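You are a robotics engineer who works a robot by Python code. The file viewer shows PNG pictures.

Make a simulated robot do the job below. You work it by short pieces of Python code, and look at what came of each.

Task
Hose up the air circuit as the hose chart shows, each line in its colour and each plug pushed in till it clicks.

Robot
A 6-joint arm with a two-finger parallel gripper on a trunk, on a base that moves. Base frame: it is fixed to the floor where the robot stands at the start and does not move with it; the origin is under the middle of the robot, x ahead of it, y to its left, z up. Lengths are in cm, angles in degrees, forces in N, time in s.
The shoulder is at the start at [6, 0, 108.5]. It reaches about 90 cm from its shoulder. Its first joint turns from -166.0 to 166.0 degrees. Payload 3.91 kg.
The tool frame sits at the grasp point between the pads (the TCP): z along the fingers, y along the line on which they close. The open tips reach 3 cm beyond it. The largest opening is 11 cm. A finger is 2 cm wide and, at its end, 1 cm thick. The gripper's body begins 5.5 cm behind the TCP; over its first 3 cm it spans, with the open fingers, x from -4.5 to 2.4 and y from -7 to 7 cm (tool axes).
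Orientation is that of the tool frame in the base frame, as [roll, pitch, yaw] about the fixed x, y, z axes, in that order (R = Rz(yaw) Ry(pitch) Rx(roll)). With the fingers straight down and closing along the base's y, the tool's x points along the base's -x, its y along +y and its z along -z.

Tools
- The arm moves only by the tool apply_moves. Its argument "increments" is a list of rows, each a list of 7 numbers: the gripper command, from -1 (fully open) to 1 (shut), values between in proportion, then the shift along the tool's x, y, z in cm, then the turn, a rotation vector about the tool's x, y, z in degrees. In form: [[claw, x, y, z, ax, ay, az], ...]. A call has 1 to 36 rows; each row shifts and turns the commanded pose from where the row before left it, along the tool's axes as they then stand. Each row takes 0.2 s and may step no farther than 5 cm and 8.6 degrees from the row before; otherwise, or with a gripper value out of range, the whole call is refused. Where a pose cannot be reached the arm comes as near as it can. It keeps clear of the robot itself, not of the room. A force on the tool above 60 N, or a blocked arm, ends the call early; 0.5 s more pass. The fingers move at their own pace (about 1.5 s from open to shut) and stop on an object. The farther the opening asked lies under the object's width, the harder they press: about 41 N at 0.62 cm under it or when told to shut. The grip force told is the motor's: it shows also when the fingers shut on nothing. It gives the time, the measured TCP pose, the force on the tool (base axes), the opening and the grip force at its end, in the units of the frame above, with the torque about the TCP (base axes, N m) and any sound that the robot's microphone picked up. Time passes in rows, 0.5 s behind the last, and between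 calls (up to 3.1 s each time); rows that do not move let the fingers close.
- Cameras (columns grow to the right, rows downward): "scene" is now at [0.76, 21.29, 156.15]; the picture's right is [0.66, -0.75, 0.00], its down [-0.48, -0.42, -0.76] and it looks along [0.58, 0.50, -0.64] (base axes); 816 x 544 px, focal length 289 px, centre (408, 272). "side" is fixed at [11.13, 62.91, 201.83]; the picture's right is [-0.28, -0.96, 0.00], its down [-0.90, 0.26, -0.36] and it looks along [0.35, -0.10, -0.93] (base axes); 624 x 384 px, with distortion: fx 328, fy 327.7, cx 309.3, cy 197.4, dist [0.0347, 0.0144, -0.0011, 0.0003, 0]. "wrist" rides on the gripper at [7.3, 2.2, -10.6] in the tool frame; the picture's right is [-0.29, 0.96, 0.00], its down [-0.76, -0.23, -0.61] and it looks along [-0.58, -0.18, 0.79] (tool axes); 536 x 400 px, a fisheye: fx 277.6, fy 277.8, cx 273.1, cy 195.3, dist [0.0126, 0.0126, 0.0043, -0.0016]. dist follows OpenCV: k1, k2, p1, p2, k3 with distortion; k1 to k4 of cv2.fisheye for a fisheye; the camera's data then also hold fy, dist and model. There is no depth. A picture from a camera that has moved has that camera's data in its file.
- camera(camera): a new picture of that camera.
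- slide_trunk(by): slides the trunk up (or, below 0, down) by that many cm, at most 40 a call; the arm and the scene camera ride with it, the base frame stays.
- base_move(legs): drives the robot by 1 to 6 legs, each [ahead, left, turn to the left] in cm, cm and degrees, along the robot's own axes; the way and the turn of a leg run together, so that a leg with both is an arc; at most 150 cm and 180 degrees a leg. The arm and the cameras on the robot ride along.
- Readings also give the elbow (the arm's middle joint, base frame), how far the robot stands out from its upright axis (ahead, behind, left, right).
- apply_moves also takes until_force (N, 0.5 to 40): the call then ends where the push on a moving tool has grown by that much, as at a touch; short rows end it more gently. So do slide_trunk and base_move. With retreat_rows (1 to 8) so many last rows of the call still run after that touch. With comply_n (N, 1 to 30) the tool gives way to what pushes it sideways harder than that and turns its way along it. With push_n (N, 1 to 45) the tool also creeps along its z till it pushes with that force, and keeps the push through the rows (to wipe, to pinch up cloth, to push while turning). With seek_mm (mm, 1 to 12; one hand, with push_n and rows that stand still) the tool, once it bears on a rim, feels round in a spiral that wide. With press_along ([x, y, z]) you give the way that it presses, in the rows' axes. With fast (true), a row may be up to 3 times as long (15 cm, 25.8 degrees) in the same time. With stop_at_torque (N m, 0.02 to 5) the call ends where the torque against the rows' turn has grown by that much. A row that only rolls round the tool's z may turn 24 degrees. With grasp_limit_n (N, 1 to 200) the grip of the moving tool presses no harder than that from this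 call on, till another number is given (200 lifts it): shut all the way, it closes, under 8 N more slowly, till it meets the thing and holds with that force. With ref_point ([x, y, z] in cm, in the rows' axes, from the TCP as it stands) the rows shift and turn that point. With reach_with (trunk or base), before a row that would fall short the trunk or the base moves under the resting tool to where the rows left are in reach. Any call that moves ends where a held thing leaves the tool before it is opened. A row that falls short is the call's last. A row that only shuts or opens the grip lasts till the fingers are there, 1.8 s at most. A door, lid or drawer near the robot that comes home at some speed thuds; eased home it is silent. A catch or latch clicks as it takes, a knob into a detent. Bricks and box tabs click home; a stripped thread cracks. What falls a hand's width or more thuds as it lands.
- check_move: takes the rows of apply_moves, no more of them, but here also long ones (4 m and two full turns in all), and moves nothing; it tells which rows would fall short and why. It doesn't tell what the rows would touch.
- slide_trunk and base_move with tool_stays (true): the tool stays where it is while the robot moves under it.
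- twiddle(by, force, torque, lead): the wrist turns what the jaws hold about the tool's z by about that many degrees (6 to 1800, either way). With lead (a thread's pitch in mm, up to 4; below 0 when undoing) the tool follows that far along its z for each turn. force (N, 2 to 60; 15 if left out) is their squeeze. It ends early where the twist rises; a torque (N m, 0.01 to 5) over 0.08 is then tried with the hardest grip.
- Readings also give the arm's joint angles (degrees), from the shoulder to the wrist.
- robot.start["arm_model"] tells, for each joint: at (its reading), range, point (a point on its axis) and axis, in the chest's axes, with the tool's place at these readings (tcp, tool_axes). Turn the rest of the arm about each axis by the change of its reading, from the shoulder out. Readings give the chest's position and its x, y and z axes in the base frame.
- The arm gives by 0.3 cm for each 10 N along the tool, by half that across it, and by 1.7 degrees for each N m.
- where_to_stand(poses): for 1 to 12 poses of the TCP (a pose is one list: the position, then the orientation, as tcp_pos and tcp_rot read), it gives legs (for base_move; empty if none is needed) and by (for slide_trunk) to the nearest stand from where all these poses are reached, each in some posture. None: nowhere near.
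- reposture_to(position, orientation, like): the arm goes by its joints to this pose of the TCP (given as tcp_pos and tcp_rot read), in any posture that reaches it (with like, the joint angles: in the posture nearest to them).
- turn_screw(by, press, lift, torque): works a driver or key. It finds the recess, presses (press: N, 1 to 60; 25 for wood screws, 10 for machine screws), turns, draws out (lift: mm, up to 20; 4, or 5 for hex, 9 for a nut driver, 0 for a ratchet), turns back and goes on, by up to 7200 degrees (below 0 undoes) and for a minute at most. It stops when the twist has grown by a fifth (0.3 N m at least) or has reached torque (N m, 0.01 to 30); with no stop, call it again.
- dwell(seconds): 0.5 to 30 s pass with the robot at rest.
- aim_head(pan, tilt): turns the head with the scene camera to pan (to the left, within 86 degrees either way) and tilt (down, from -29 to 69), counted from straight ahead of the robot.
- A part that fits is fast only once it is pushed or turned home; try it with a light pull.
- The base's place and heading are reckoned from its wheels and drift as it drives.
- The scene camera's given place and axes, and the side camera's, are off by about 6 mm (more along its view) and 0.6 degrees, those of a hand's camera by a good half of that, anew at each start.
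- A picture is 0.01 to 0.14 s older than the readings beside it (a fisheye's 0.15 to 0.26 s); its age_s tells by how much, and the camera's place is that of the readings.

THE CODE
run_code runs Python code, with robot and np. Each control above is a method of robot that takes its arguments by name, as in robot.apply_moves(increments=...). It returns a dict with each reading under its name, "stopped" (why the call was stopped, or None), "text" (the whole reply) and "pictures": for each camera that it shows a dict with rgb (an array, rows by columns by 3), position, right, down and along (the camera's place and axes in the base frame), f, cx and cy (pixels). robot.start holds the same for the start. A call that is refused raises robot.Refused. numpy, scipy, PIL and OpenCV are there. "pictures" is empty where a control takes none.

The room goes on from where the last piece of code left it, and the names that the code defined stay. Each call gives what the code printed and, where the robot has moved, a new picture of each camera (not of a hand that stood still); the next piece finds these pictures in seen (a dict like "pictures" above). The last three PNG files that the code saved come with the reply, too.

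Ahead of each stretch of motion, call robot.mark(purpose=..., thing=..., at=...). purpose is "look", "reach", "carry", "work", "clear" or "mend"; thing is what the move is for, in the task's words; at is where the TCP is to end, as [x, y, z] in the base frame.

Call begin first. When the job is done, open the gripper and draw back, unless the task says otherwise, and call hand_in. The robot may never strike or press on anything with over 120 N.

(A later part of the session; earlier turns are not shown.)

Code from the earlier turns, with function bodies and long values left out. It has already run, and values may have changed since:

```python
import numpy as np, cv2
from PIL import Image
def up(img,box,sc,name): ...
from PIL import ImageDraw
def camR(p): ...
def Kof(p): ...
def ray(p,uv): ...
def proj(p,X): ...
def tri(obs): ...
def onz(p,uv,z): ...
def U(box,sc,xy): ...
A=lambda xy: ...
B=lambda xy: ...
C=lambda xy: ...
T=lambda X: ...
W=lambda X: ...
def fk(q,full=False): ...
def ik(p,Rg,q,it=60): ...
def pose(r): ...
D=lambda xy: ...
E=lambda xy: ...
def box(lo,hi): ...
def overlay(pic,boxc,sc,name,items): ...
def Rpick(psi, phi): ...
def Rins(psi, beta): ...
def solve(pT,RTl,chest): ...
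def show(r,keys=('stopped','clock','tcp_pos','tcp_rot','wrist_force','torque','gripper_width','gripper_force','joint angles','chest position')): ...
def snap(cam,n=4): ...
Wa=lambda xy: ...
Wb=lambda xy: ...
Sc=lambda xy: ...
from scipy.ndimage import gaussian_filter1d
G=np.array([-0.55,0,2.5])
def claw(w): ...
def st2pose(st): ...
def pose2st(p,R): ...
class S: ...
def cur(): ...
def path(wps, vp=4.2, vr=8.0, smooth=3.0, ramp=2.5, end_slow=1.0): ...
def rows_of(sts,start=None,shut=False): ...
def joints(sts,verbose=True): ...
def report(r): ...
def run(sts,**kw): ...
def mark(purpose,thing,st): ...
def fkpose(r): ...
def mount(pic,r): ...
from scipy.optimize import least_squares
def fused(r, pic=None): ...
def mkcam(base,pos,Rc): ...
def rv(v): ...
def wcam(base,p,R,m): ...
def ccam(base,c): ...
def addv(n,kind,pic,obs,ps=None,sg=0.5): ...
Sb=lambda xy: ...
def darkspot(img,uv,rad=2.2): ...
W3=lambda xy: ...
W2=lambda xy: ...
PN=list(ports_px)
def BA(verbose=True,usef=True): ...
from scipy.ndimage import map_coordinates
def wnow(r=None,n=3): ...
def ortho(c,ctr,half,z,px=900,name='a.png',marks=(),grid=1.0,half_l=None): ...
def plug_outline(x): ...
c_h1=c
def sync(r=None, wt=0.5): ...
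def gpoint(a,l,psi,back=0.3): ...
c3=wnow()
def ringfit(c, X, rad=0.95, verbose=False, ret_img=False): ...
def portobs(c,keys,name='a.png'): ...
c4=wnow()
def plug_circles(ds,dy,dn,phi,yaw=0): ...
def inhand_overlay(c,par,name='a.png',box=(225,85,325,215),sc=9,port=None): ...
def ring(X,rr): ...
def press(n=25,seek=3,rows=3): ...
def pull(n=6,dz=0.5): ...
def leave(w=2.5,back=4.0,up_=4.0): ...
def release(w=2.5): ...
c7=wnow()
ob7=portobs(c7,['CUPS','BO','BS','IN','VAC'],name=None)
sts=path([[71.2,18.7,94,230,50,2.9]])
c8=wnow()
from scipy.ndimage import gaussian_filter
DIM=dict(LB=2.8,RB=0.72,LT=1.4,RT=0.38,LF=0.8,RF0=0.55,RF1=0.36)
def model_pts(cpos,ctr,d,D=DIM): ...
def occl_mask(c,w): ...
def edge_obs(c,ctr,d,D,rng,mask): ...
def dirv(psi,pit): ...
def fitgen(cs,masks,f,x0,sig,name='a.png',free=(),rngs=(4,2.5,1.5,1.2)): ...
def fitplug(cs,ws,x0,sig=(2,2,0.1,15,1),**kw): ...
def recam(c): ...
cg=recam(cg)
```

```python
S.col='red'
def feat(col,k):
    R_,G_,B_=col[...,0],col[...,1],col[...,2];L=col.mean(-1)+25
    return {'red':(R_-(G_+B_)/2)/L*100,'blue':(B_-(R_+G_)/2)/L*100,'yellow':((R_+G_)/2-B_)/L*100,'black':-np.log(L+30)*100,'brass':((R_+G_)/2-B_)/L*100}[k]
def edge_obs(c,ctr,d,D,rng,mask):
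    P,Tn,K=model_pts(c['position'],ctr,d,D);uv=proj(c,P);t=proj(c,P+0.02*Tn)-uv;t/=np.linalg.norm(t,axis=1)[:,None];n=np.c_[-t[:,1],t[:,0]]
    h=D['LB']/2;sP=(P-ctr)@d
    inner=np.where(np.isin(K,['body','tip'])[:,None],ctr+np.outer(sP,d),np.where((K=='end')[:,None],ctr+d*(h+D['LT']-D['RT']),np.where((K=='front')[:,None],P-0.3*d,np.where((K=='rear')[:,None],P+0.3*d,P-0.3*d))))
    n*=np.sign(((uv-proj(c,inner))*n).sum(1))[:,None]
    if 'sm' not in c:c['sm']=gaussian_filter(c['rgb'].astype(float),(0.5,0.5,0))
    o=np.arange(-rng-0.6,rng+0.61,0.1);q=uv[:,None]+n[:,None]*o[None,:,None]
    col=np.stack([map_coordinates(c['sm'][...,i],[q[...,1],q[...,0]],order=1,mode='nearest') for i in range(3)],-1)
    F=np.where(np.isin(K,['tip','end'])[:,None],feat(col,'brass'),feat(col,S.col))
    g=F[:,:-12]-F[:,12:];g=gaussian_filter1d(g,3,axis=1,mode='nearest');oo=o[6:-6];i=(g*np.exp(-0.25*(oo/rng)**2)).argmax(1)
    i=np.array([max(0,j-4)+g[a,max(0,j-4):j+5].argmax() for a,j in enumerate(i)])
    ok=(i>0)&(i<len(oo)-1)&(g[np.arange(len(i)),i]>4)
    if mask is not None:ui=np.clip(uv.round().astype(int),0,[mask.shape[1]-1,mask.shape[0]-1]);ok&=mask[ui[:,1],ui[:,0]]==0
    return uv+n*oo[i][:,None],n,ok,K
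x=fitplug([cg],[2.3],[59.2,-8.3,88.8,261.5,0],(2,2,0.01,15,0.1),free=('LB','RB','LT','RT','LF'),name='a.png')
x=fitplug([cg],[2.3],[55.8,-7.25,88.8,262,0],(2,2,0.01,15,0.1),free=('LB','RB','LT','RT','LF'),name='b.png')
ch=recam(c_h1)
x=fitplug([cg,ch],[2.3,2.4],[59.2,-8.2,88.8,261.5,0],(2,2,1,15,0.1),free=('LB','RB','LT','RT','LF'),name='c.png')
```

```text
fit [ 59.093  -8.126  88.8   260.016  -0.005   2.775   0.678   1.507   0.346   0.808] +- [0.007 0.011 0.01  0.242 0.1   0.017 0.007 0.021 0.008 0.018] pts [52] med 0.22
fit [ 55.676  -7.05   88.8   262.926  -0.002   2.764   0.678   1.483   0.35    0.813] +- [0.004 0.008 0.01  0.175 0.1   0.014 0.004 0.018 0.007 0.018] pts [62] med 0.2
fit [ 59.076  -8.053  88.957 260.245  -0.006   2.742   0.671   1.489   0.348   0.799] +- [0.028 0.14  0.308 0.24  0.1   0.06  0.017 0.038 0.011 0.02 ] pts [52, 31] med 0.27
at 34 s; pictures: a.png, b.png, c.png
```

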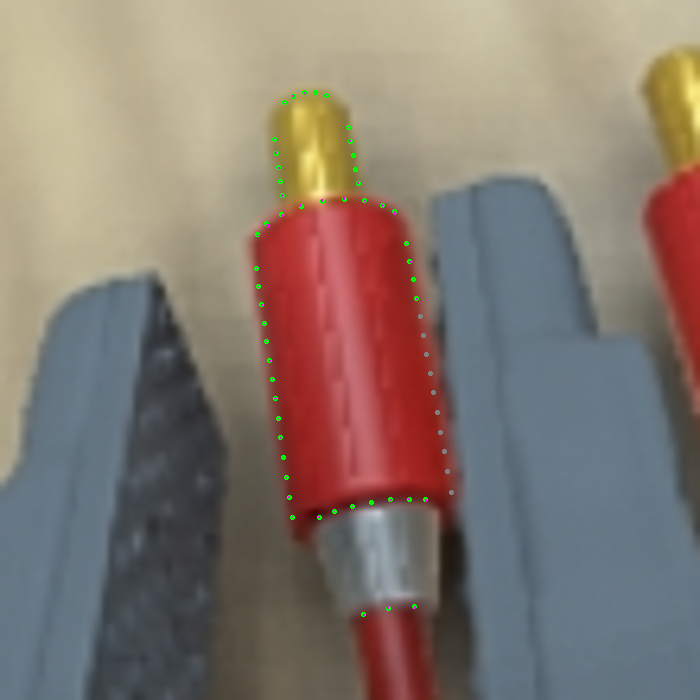

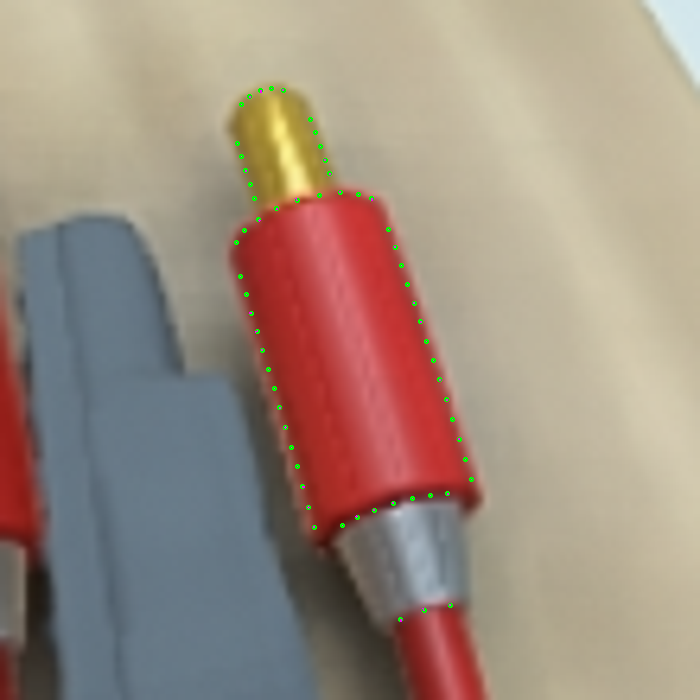

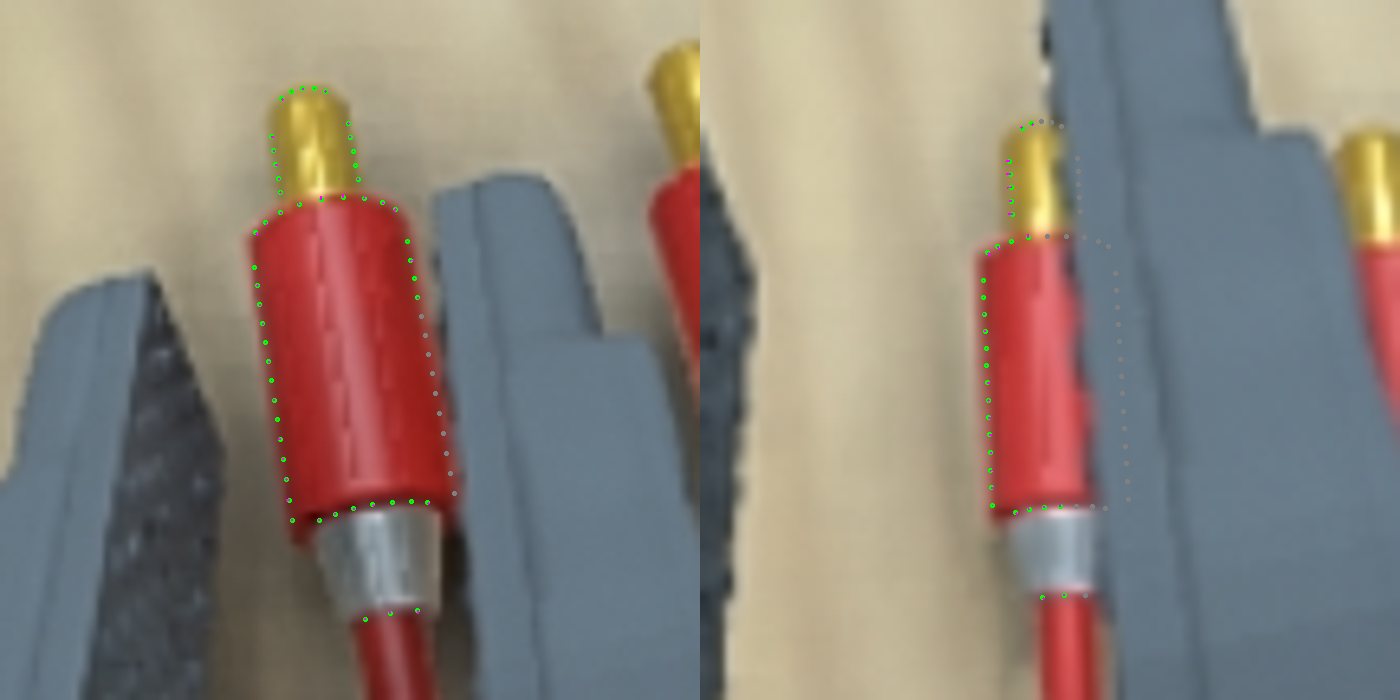

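```python
DIM.update(LB=2.77,RB=0.678,LT=1.5,RT=0.35,LF=0.81)
S.zp=88.77
x=fitplug([c8,c7],[2.9,2.9],[68.45,15.45,89.5,230,0],(1,1,0.6,10,10),name='a.png')
x1=fitplug([c8],[2.9],x,(1,1,0.6,10,10),name='b.png')
```

```text
fit [ 68.583  15.772  89.618 231.547  -9.099] +- [0.037 0.072 0.154 0.237 0.668] pts [58, 60] med 0.3
fit [ 68.571  15.744  89.556 231.391  -9.089] +- [0.04  0.079 0.17  0.295 0.771] pts [58] med 0.28
at 34 s; pictures: a.png, b.png
```

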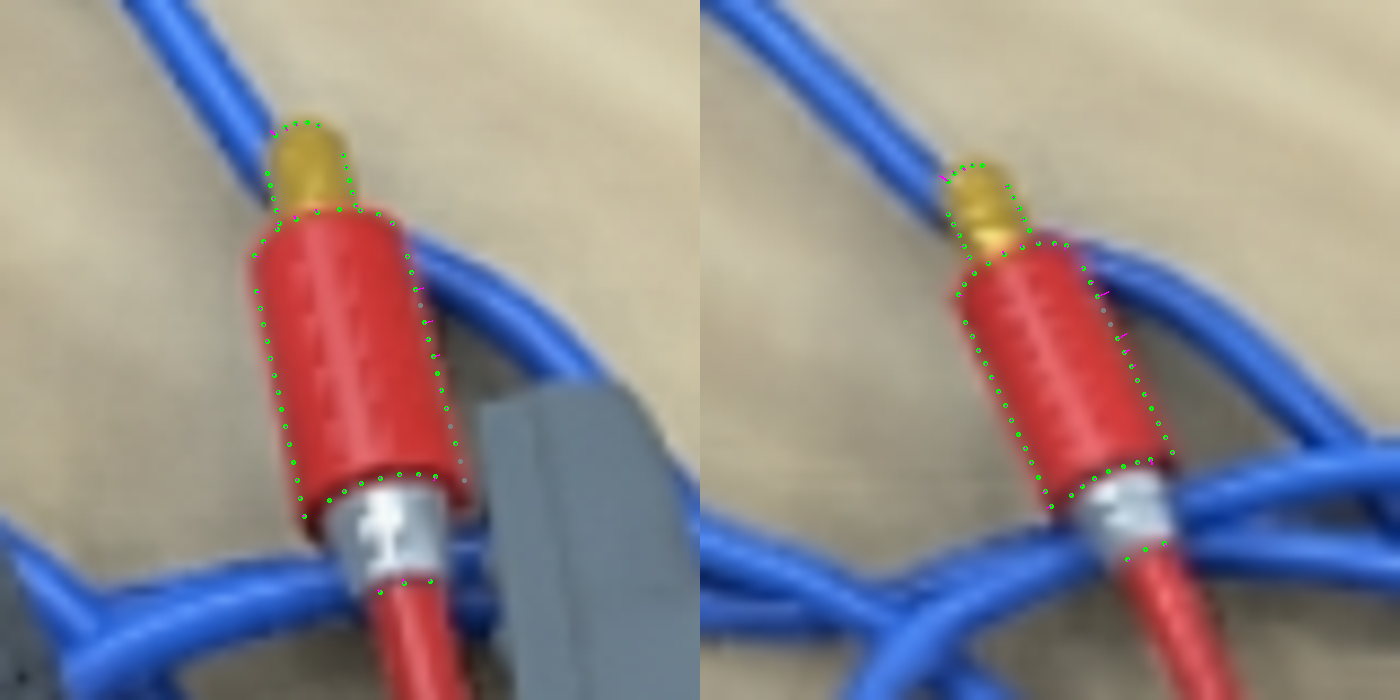

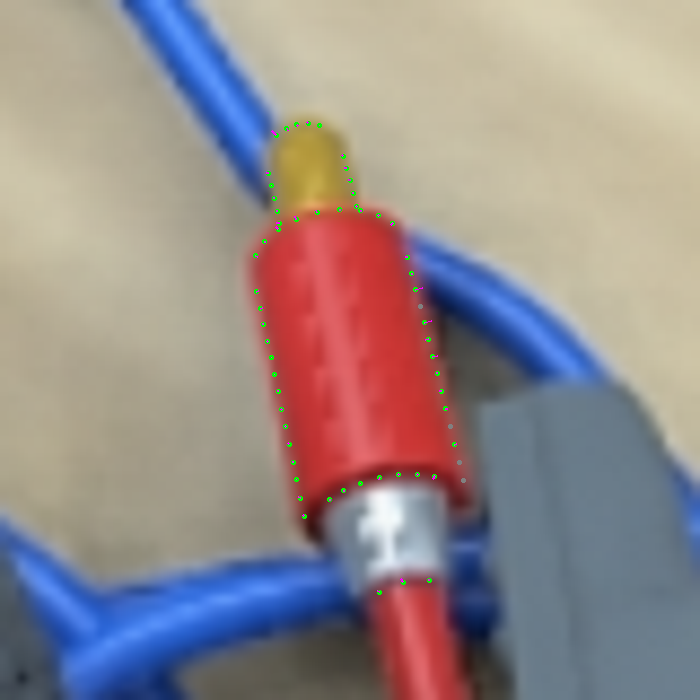

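```python
def grasp_state(x,phi,back=0.3,dz=0.0,side=0.0):
    d=T(dirv(x[3],x[4]));g=np.array(x[:3])-back*d;n=np.array([-np.sin(np.radians(x[3])),np.cos(np.radians(x[3])),0]);g=g+side*n
    return [g[0],g[1],g[2]+dz,x[3],phi]
def inhand_from(x,tool):
    p,R=tool;c=R.T@(W(x[:3])-p);d=R.T@dirv(x[3],x[4]);f=np.degrees(np.arctan2(d[2],d[0]))
    ax=np.array([np.cos(np.radians(f)),0,np.sin(np.radians(f))]);n=np.array([ax[2],0,-ax[0]])
    return np.array([(c-G)@ax,0,(c-G)@n,f,0])   # ds,dy,dn,angle,yaw
def ih_pose(h):
    f=np.radians(h[3]);ax=np.array([np.cos(f),0,np.sin(f)]);n=np.array([ax[2],0,-ax[0]]);d=ax+np.array([0,np.radians(h[4]),0])
    return G+h[0]*ax+np.array([0,h[1],0])+h[2]*n,d/np.linalg.norm(d)
def shut():
    rows=[[1.,0,0,0,0,0,0]];r=robot.apply_moves(increments=rows);S.last=r;S.w=0;S.log.append(r);report(r);return r
S.cmd=c8['tool']
g=grasp_state(x,45,dz=-0.15);print(g)
mark('reach','red hose, second plug',g)
sts=path([[g[0]+.3,g[1]+.4,g[2]+2.2,g[3],g[4],2.4],g+[2.3]],smooth=0.6,end_slow=1.3)
r=run(sts);t1=fused(r)
r=shut();t2=fused(r)
S.h=inhand_from(x,((t1[0]+t2[0])/2,t2[1]));print(S.h)
```

```text
[np.float64(68.76759752656707), np.float64(16.00348517056329), np.float64(89.51527203884272), np.float64(231.54679087050167), 45]
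t 35.3 stop None | meas [ 68.73  15.84  89.32 231.83  44.9 ] d [-0.04 -0.16 -0.19  0.28 -0.1 ] | F [-0.5 -0.3 -0.2] Tq [0.02 0.02 0.01] w 2.43 0.1 | q [-5.2, 55.4, 0.0, 78.8, -30.3, 82.1, -30.9] chest z 108.44
   + joints allow a turn about the tool's z of [200.0, -140.0]
t 36.0 stop None | meas [ 68.67  15.99  89.38 231.83  45.1 ] d [-0.1  -0.01 -0.14  0.28  0.1 ] | F [-0.5  0.4  0.3] Tq [ 0.01  0.03 -0.01] w 1.31 41.8 | q [-5.3, 55.4, 0.0, 78.7, -30.3, 82.2, -30.9] chest z 108.44
   + mean force [-0.14, 0.06, 0.14]
   + joints allow a turn about the tool's z of [200.0, -140.0]
[ 0.13834229  0.          0.29265651 54.1989345   0.        ]
at 36 s; pictures: scene, wrist, side
```

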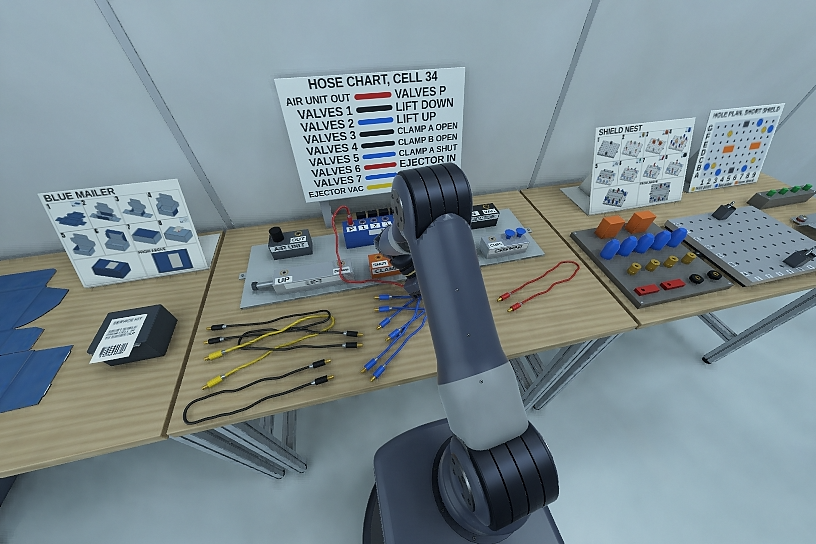

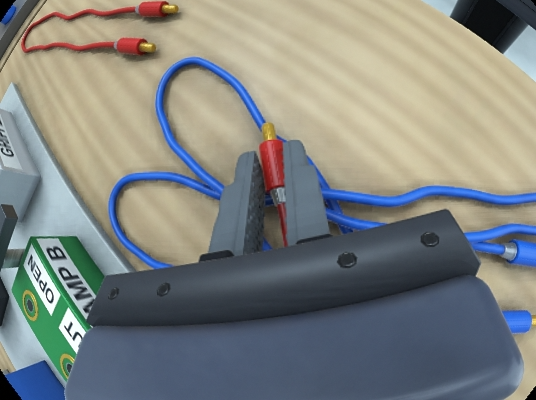

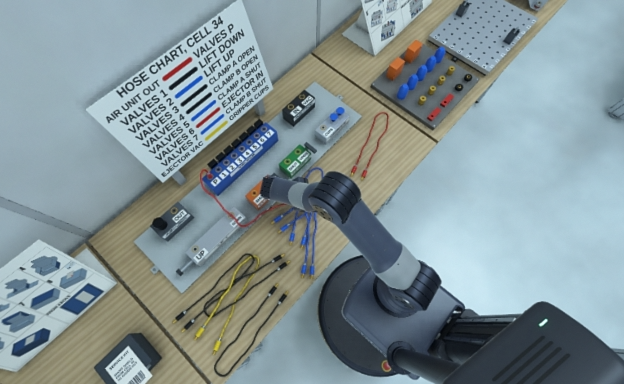

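```python
def fithand(c,h0,sig=(0.4,0.03,0.15,1.5,0.7),name='a.png',w=1.31):
    ct=wcam(c['raw'],np.zeros(3),np.eye(3),S.m);ct['raw']=c['raw']
    return fitgen([ct],[occl_mask(ct,w)],ih_pose,h0,sig,name=name,rngs=(3,2,1.5,1.2))
print('first plug');fithand(c3,[0.3,0,0.05,55,0],(0.4,0.3,0.01,0.1,3),name=None);fithand(c4,[0.3,0,0.05,55,0],(0.4,0.3,0.01,0.1,3),name='b.png')
c9=wnow();print('this one');fithand(c9,S.h,(0.4,0.3,0.01,0.1,3),name=None);fithand(c9,S.h,(0.4,0.3,1,10,3))
BA(verbose=False);PT={k:T(S.pts[k]) for k in PN};print(S.m.round(2),PT['OUT'],PT['P'])
```

```text
first plug
fit [ 0.167 -0.026  0.049 55.015 -0.217] +- [0.011 0.007 0.01  0.1   0.297] pts [40] med 0.58
fit [ 0.161 -0.03   0.049 55.012  0.004] +- [0.011 0.007 0.01  0.099 0.272] pts [39] med 0.35
this one
fit [ 0.189  0.028  0.288 54.248 -0.312] +- [0.012 0.007 0.012 0.115 0.239] pts [42] med 0.49
fit [ 0.292 -0.015  0.073 53.646 -0.053] +- [0.063 0.027 0.131 1.061 0.35 ] pts [42] med 0.22
[0.19 0.16 0.11 0.28 0.25 0.15] [101.32667772  54.78411976  95.00508536] [101.50542174  38.0154614   96.00467166]
at 36 s; pictures: b.png, a.png
```

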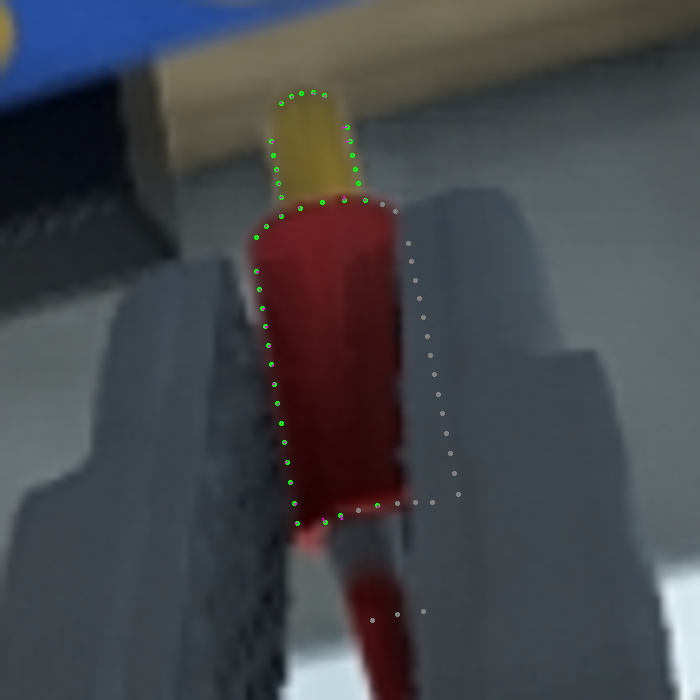

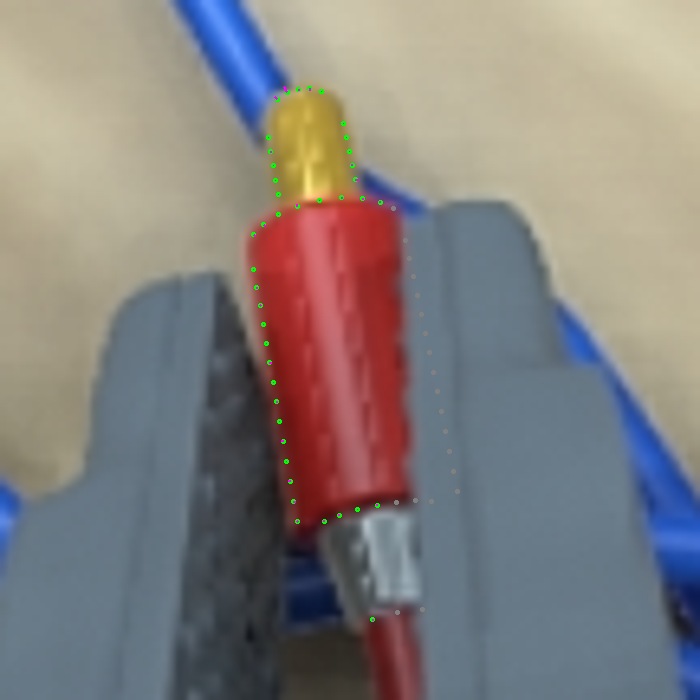

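```python
S.dy0=fithand(c4,[0.2,0,0.05,55,0],(0.4,0.3,0.01,0.1,0.1),name=None)[1]
def handfit(c,h0,name='a.png',sn=0.15,sa=1.5):
    h0=np.array(h0,float);h0[1]=S.dy0;h0[4]=0
    return fithand(c,h0,(0.4,0.015,sn,sa,0.25),name=name)
S.h=handfit(c9,S.h,name=None)
def ins_state(port,h,psi=180,height=0.0):
    # state with the held plug upright, its tip `height` above the port
    phi=h[3]-90;R=Rpick(psi,phi);ctr,d=ih_pose(h);tip=ctr+d*(DIM['LB']/2+DIM['LT'])
    return list(np.array(port)+[0,0,height]-R@(tip-G))+[psi,phi]
st=cur();hv=ins_state(PT['OUT'],S.h,185,1.3);print(hv)
wps=[[st[0]+.3,st[1]+.5,95,st[3]-3,40,0],[76,32,106,208,2,0],[95,52,107,188,-32,0],[hv[0],hv[1],hv[2]+4,hv[3],hv[4],0],hv+[0]]
sts=path(wps,smooth=1.5);joints(sts)
mark('carry','red hose, second plug to AIR UNIT OUT',hv)
r=run(np.vstack([sts,sts[-1:]]))
c10=wnow();up(c10['rgb'],(0,0,536,400),2.5,'a.png');up(snap('side')['rgb'],(130,130,360,330),6,'b.png');up(snap('scene')['rgb'],(230,170,490,400),5,'c.png')
```

```text
fit [ 0.112 -0.042  0.05  55.007  0.006] +- [0.01  0.006 0.01  0.098 0.094] pts [40] med 0.26
fit [ 0.206 -0.017  0.136 53.41   0.029] +- [0.048 0.019 0.098 0.757 0.2  ] pts [41] med 0.25
[np.float64(101.46035612874475), np.float64(54.81126950908371), np.float64(99.39587188382131), 185, np.float64(-36.59005088358048)]
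n 18 qend [-26.  70.  25. -17.  52.  30.] min [-26.  33.  24. -30.  52. -33.] max [-4. 70. 79.  1. 86. 30.] maxstep [ 3.  8. 10.  6.  4.  7.] err 0.01
t 40.1 stop None | meas [101.44  54.94  99.54 185.13 -36.6 ] d [-0.02  0.13  0.15  0.13 -0.01] | F [-1.3 -0.2 -0.3] Tq [-0.05  0.04  0.04] w 1.31 41.1 | q [-26.5, 70.4, 0.0, 24.3, -17.1, 52.1, 29.3] chest z 108.44
   + joints allow a turn about the tool's z of [140.0, -200.0]
at 41 s; pictures: scene, wrist, side, a.png, b.png, c.png
```

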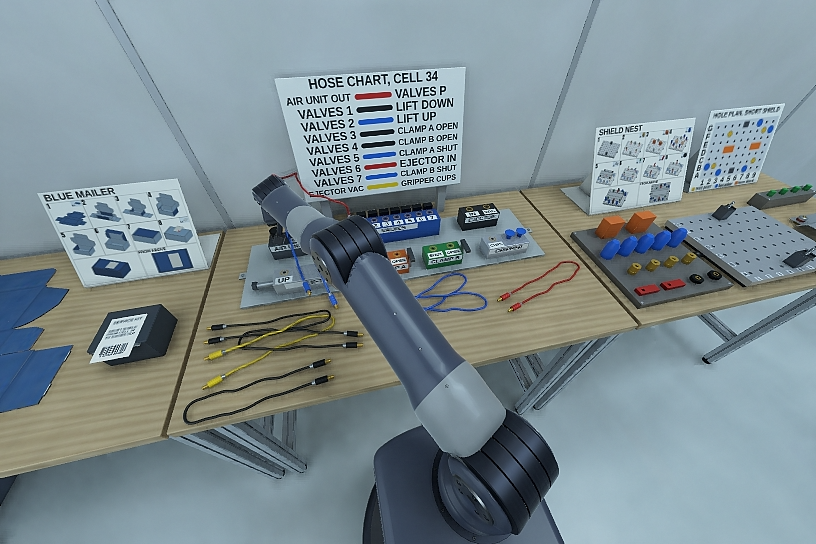

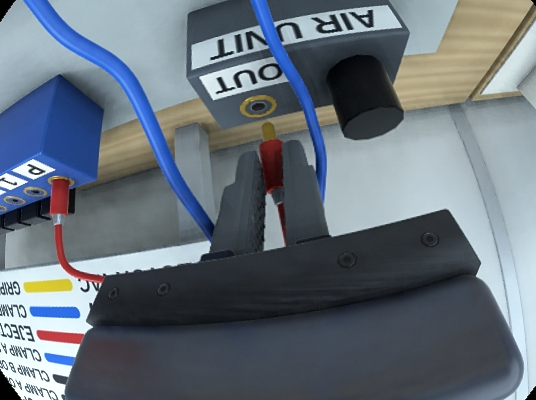

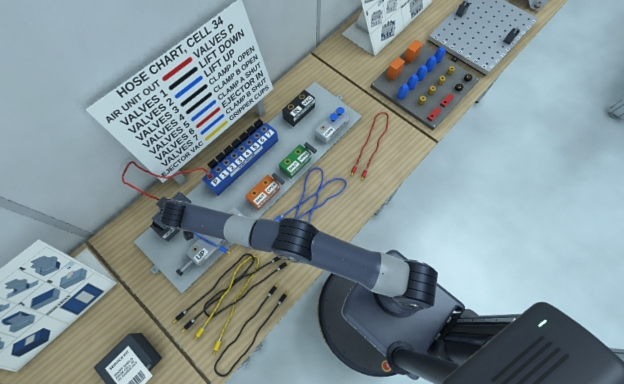

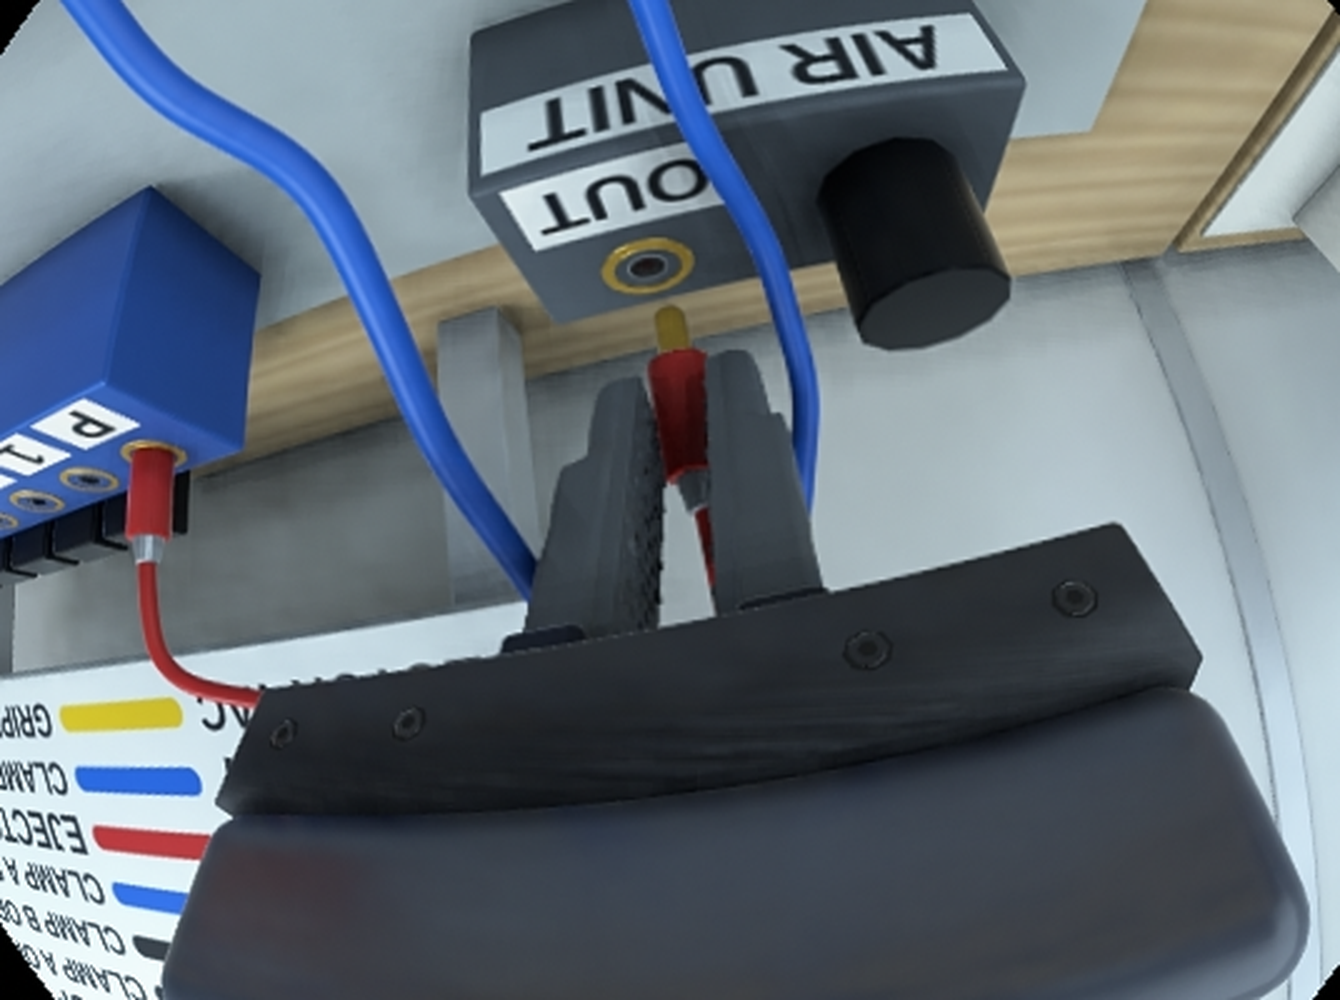

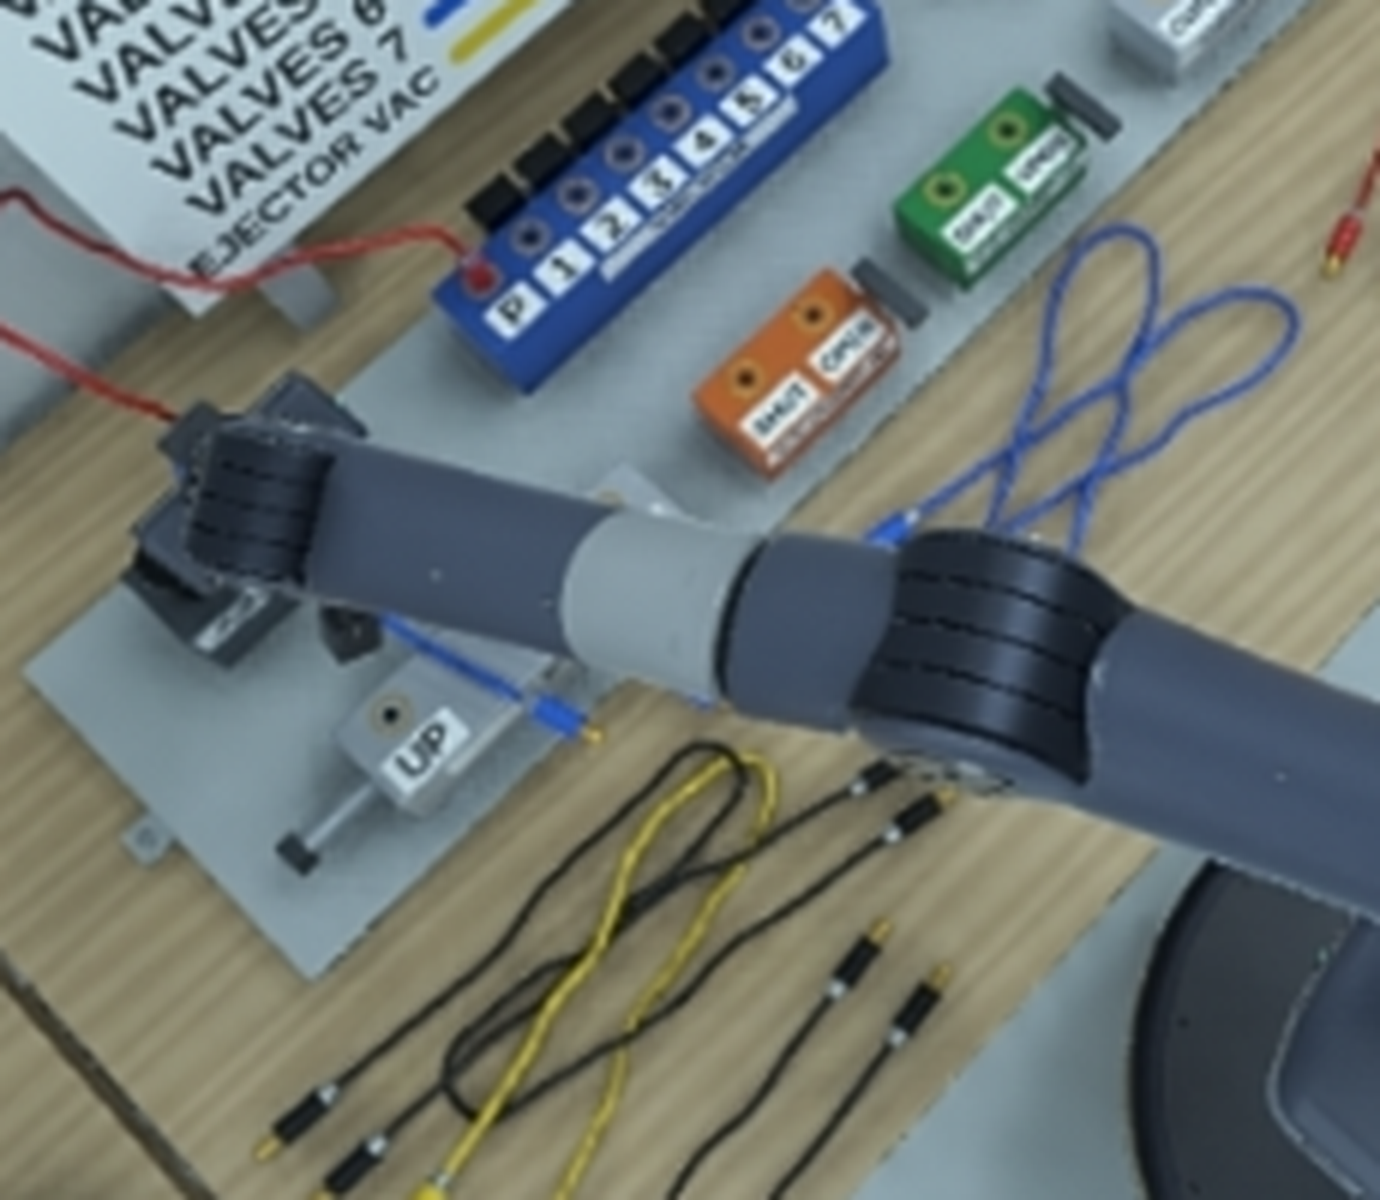

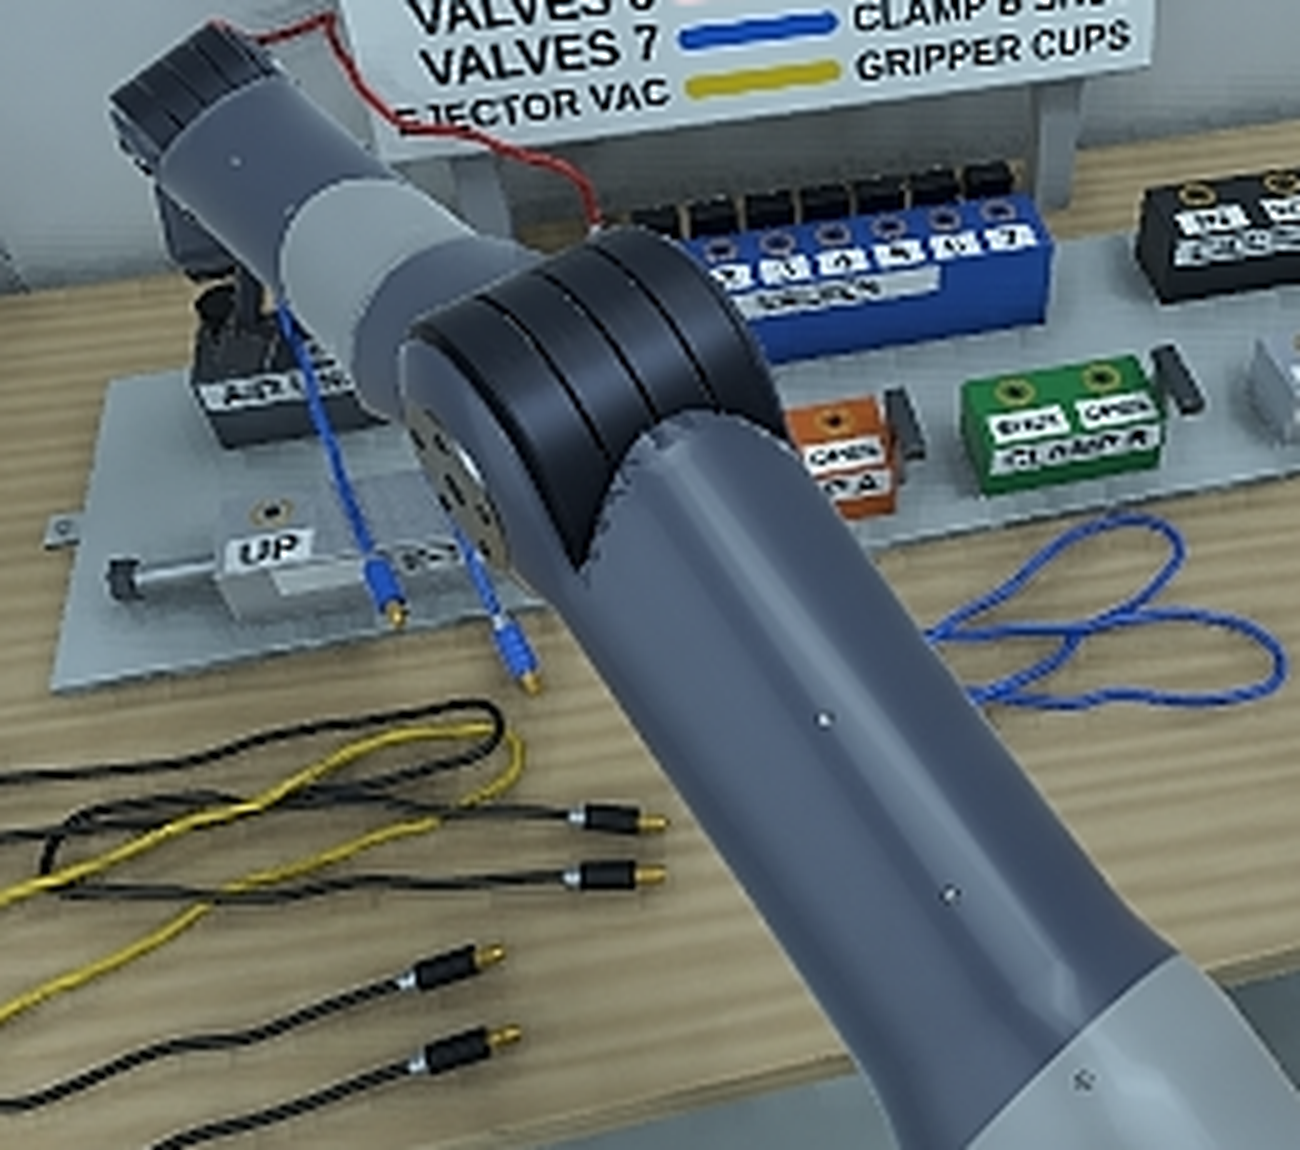

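```python
def align(c,key,others=(),name='b.png'):
    keys=[key]+list(others);obs=portobs(c,keys,name=name)
    X=np.array([S.pts[k] for k in keys]);uv=np.array([obs[k] for k in keys])
    def res(d):return np.r_[d/0.1,((proj(c,X+d)-uv)/np.array([0.25]+[0.8]*len(others))[:,None]).ravel()]
    d=least_squares(res,np.zeros(3),loss='soft_l1').x;print('port shift',T(d).round(2));return T(X[0]+d),obs
def insert(c,key,port,psi,seek=3,force=25,gap=0.25):
    S.cmd=c['tool'];st=cur();tg=ins_state(port,S.h,psi,gap);print('corr',(np.array(tg)-st).round(2))
    mark('work','push plug into '+LABEL[key],ins_state(port,S.h,psi,-1.45))
    mid=list(tg);mid[2]=tg[2]+0.35*(st[2]-tg[2])
    r=run([mid+[0],tg+[0]])
    r=press(force,seek);e=cur();ref=ins_state(port,S.h,psi,0)
    print('depth',round(ref[2]-e[2],2),'lateral',(e[:2]-ref[:2]).round(2),'heard',r.get('heard'));S.ins[key]=e;return r
LABEL={'OUT':'AIR UNIT OUT','IN':'EJECTOR IN','VAC':'EJECTOR VAC','UP':'LIFT UP','DOWN':'LIFT DOWN','AS':'CLAMP A SHUT','AO':'CLAMP A OPEN','BS':'CLAMP B SHUT','BO':'CLAMP B OPEN','CUPS':'GRIPPER CUPS',**{k:'VALVES '+k for k in 'P1234567'}}
h=handfit(c10,S.h,name='a.png',sn=0.08,sa=0.8);S.h=h
port,ob10=align(c10,'OUT');addv('w10','wrist',c10['raw'],ob10,c10['tool'],sg=0.3)
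r=insert(c10,'OUT',port,185)
c11=wnow();up(c11['rgb'],(200,60,350,220),7,'c.png')
```

```text
fit [ 0.187 -0.019  0.128 52.941  0.137] +- [0.033 0.014 0.065 0.51  0.21 ] pts [41] med 0.48
OUT [258.7 106.7] [ 0.22 -0.07] 55.1 1.0
port shift [ 0.06 -0.05  0.11]
corr [ 0.09 -0.31 -1.14 -0.18 -0.45]
t 41.8 stop None | meas [101.54  54.57  98.26 185.19 -37.  ] d [ 0.02 -0.19 -0.17  0.19  0.06] | F [-0.2 -0.3  0. ] Tq [-0.02  0.03  0.  ] w 1.31 41.1 | q [-26.2, 70.4, 0.0, 26.7, -17.9, 49.5, 29.9] chest z 108.44
   + joints allow a turn about the tool's z of [140.0, -200.0]
t 48.4 stop stopped in row 3: it sank and bears again, or is held from two sides; the commanded pose is now the measured one | meas [101.21  54.79  96.86 184.4  -39.71] d [-0.3   0.03 -1.58 -0.6  -2.65] | F [-4.4 -2.1  2.6] Tq [-0.05  0.18 -0.03] w 1.31 40.9 | q [-27.1, 70.0, 0.0, 31.3, -23.2, 44.1, 35.6] chest z 108.45
   + mean force [-0.37, -1.31, 8.19]
   + joints allow a turn about the tool's z of [130.0, -200.0]
   + the tool went since the first touch [-0.44, 0.04, -1.46]
   + heard snap
   + stopped in row 3 it sank and bears again, or is held from two sides; the commanded pose is now the measured one
depth 1.33 lateral [-0.3   0.03] heard snap
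at 49 s; pictures: scene, wrist, side, a.png, b.png, c.png
```

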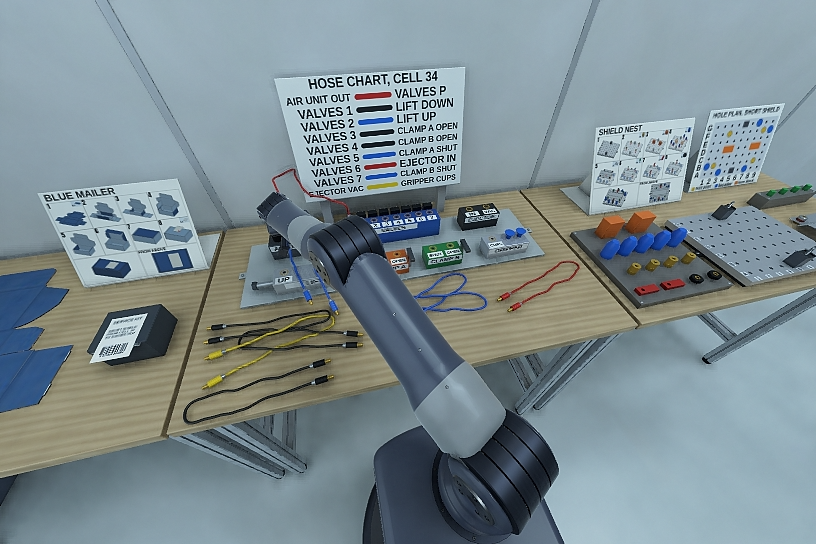

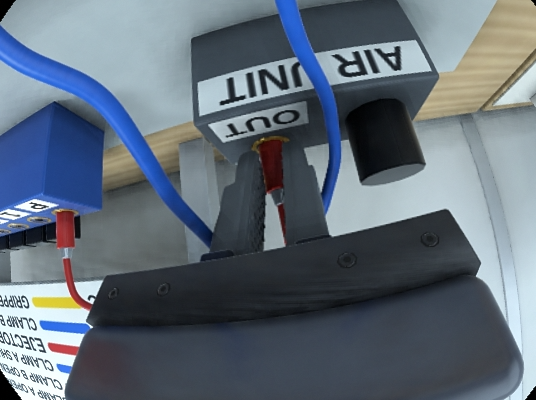

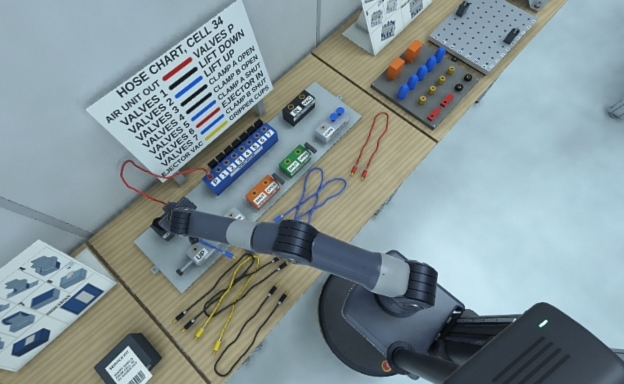

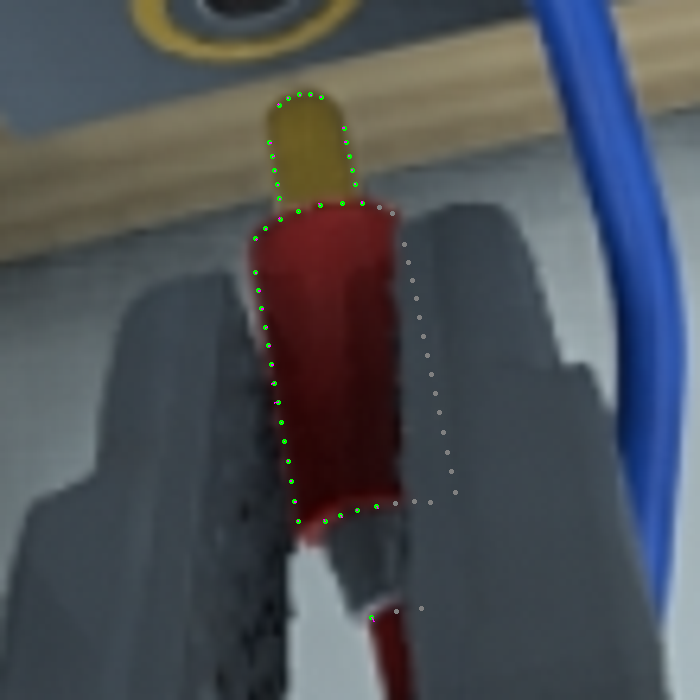

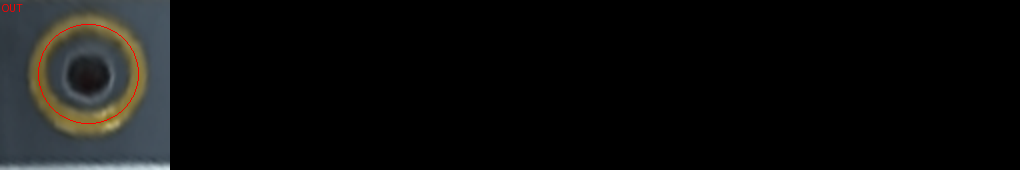

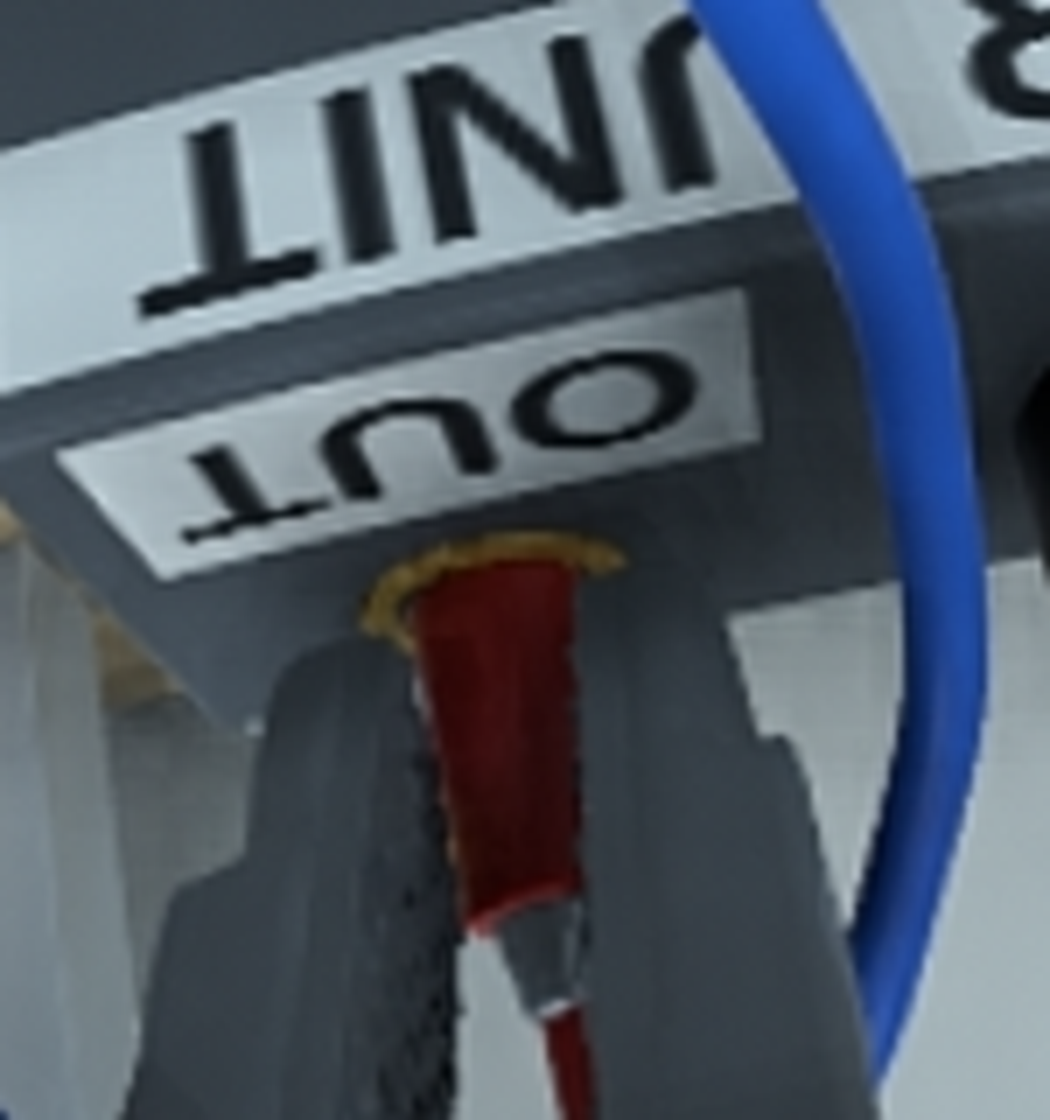

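```python
def pull(dz=0.45):
    st=cur();z0=st[2]
    r=run([[st[0],st[1],z0+d,st[3],st[4],0] for d in (dz/3,2*dz/3,dz)])
    print('PULL rose',round(pose2st(*fused(r))[2]-z0,2),'Fz',r['wrist_force'][2]);return r
def release(w=2.5):
    r=robot.apply_moves(increments=[[claw(w),0,0,0,0,0,0]]);S.last=r;S.w=w;S.log.append(r);report(r);return r
def look(box_side=(130,90,400,340),box_scene=(190,170,590,420)):
    c=wnow();up(c['rgb'],(0,0,536,330),2.7,'a.png');S.side=snap('side');S.scene=snap('scene')
    up(S.side['rgb'],box_side,1400/(box_side[2]-box_side[0]),'b.png');up(S.scene['rgb'],box_scene,1500/(box_scene[2]-box_scene[0]),'c.png');return c
mark('work','light pull on red plug in AIR UNIT OUT',cur());r=pull()
if r['wrist_force'][2]<-2.5:
    mark('clear','red plug in AIR UNIT OUT',leave());release(2.4)
    wps=[leave(2.4,3.5,4.5),[90,53,107,187,-18,2.6],[82,52,106,190,12,2.8]]
    sts=path(wps,smooth=1.5,vp=3.5);joints(sts);mark('reach','blue hose, first plug',sts[-1])
    r=run(np.vstack([sts,sts[-1:]]))
c12=look((100,120,330,330),(200,160,440,380))
```

```text
t 49.4 stop None | meas [101.29  54.82  96.72 184.17 -39.4 ] d [ 0.08  0.02 -0.59 -0.23  0.31] | F [-1.1 -2.4 -6. ] Tq [-0.1   0.2  -0.02] w 1.31 40.6 | q [-26.8, 69.7, 0.0, 31.6, -21.9, 43.9, 35.1] chest z 108.49
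   + joints allow a turn about the tool's z of [130.0, -200.0]
PULL rose -0.14 Fz -6.0
t 50.4 stop None | meas [101.28  54.86  96.74 184.4  -39.3 ] d [ 0.06  0.07 -0.56  0.    0.41] | F [-0.1 -0.4 -0.7] Tq [0.03 0.01 0.01] w 2.36 0.1 | q [-26.9, 69.9, 0.0, 31.1, -21.8, 44.4, 34.9] chest z 108.51
   + mean force [-0.07, -0.35, -0.35]
   + joints allow a turn about the tool's z of [130.0, -200.0]
n 11 qend [-26.  63.  19.   4. 109.  19.] min [-28.  55.  19. -23.  43.  19.] max [-26.  70.  42.   4. 109.  37.] maxstep [ 1.  4.  4.  6. 10.  6.] err 0.01
t 53.2 stop None | meas [ 82.17  52.14 105.65 189.91  11.9 ] d [ 0.17  0.14 -0.35 -0.09 -0.1 ] | F [-0.4 -0.2 -0.4] Tq [-0.01 -0.01  0.02] w 2.71 0.0 | q [-26.2, 64.1, 0.0, 18.7, 3.9, 108.4, 18.6] chest z 108.5
   + joints allow a turn about the tool's z of [150.0, -190.0]
at 53 s; pictures: scene, wrist, side, a.png, b.png, c.png
```

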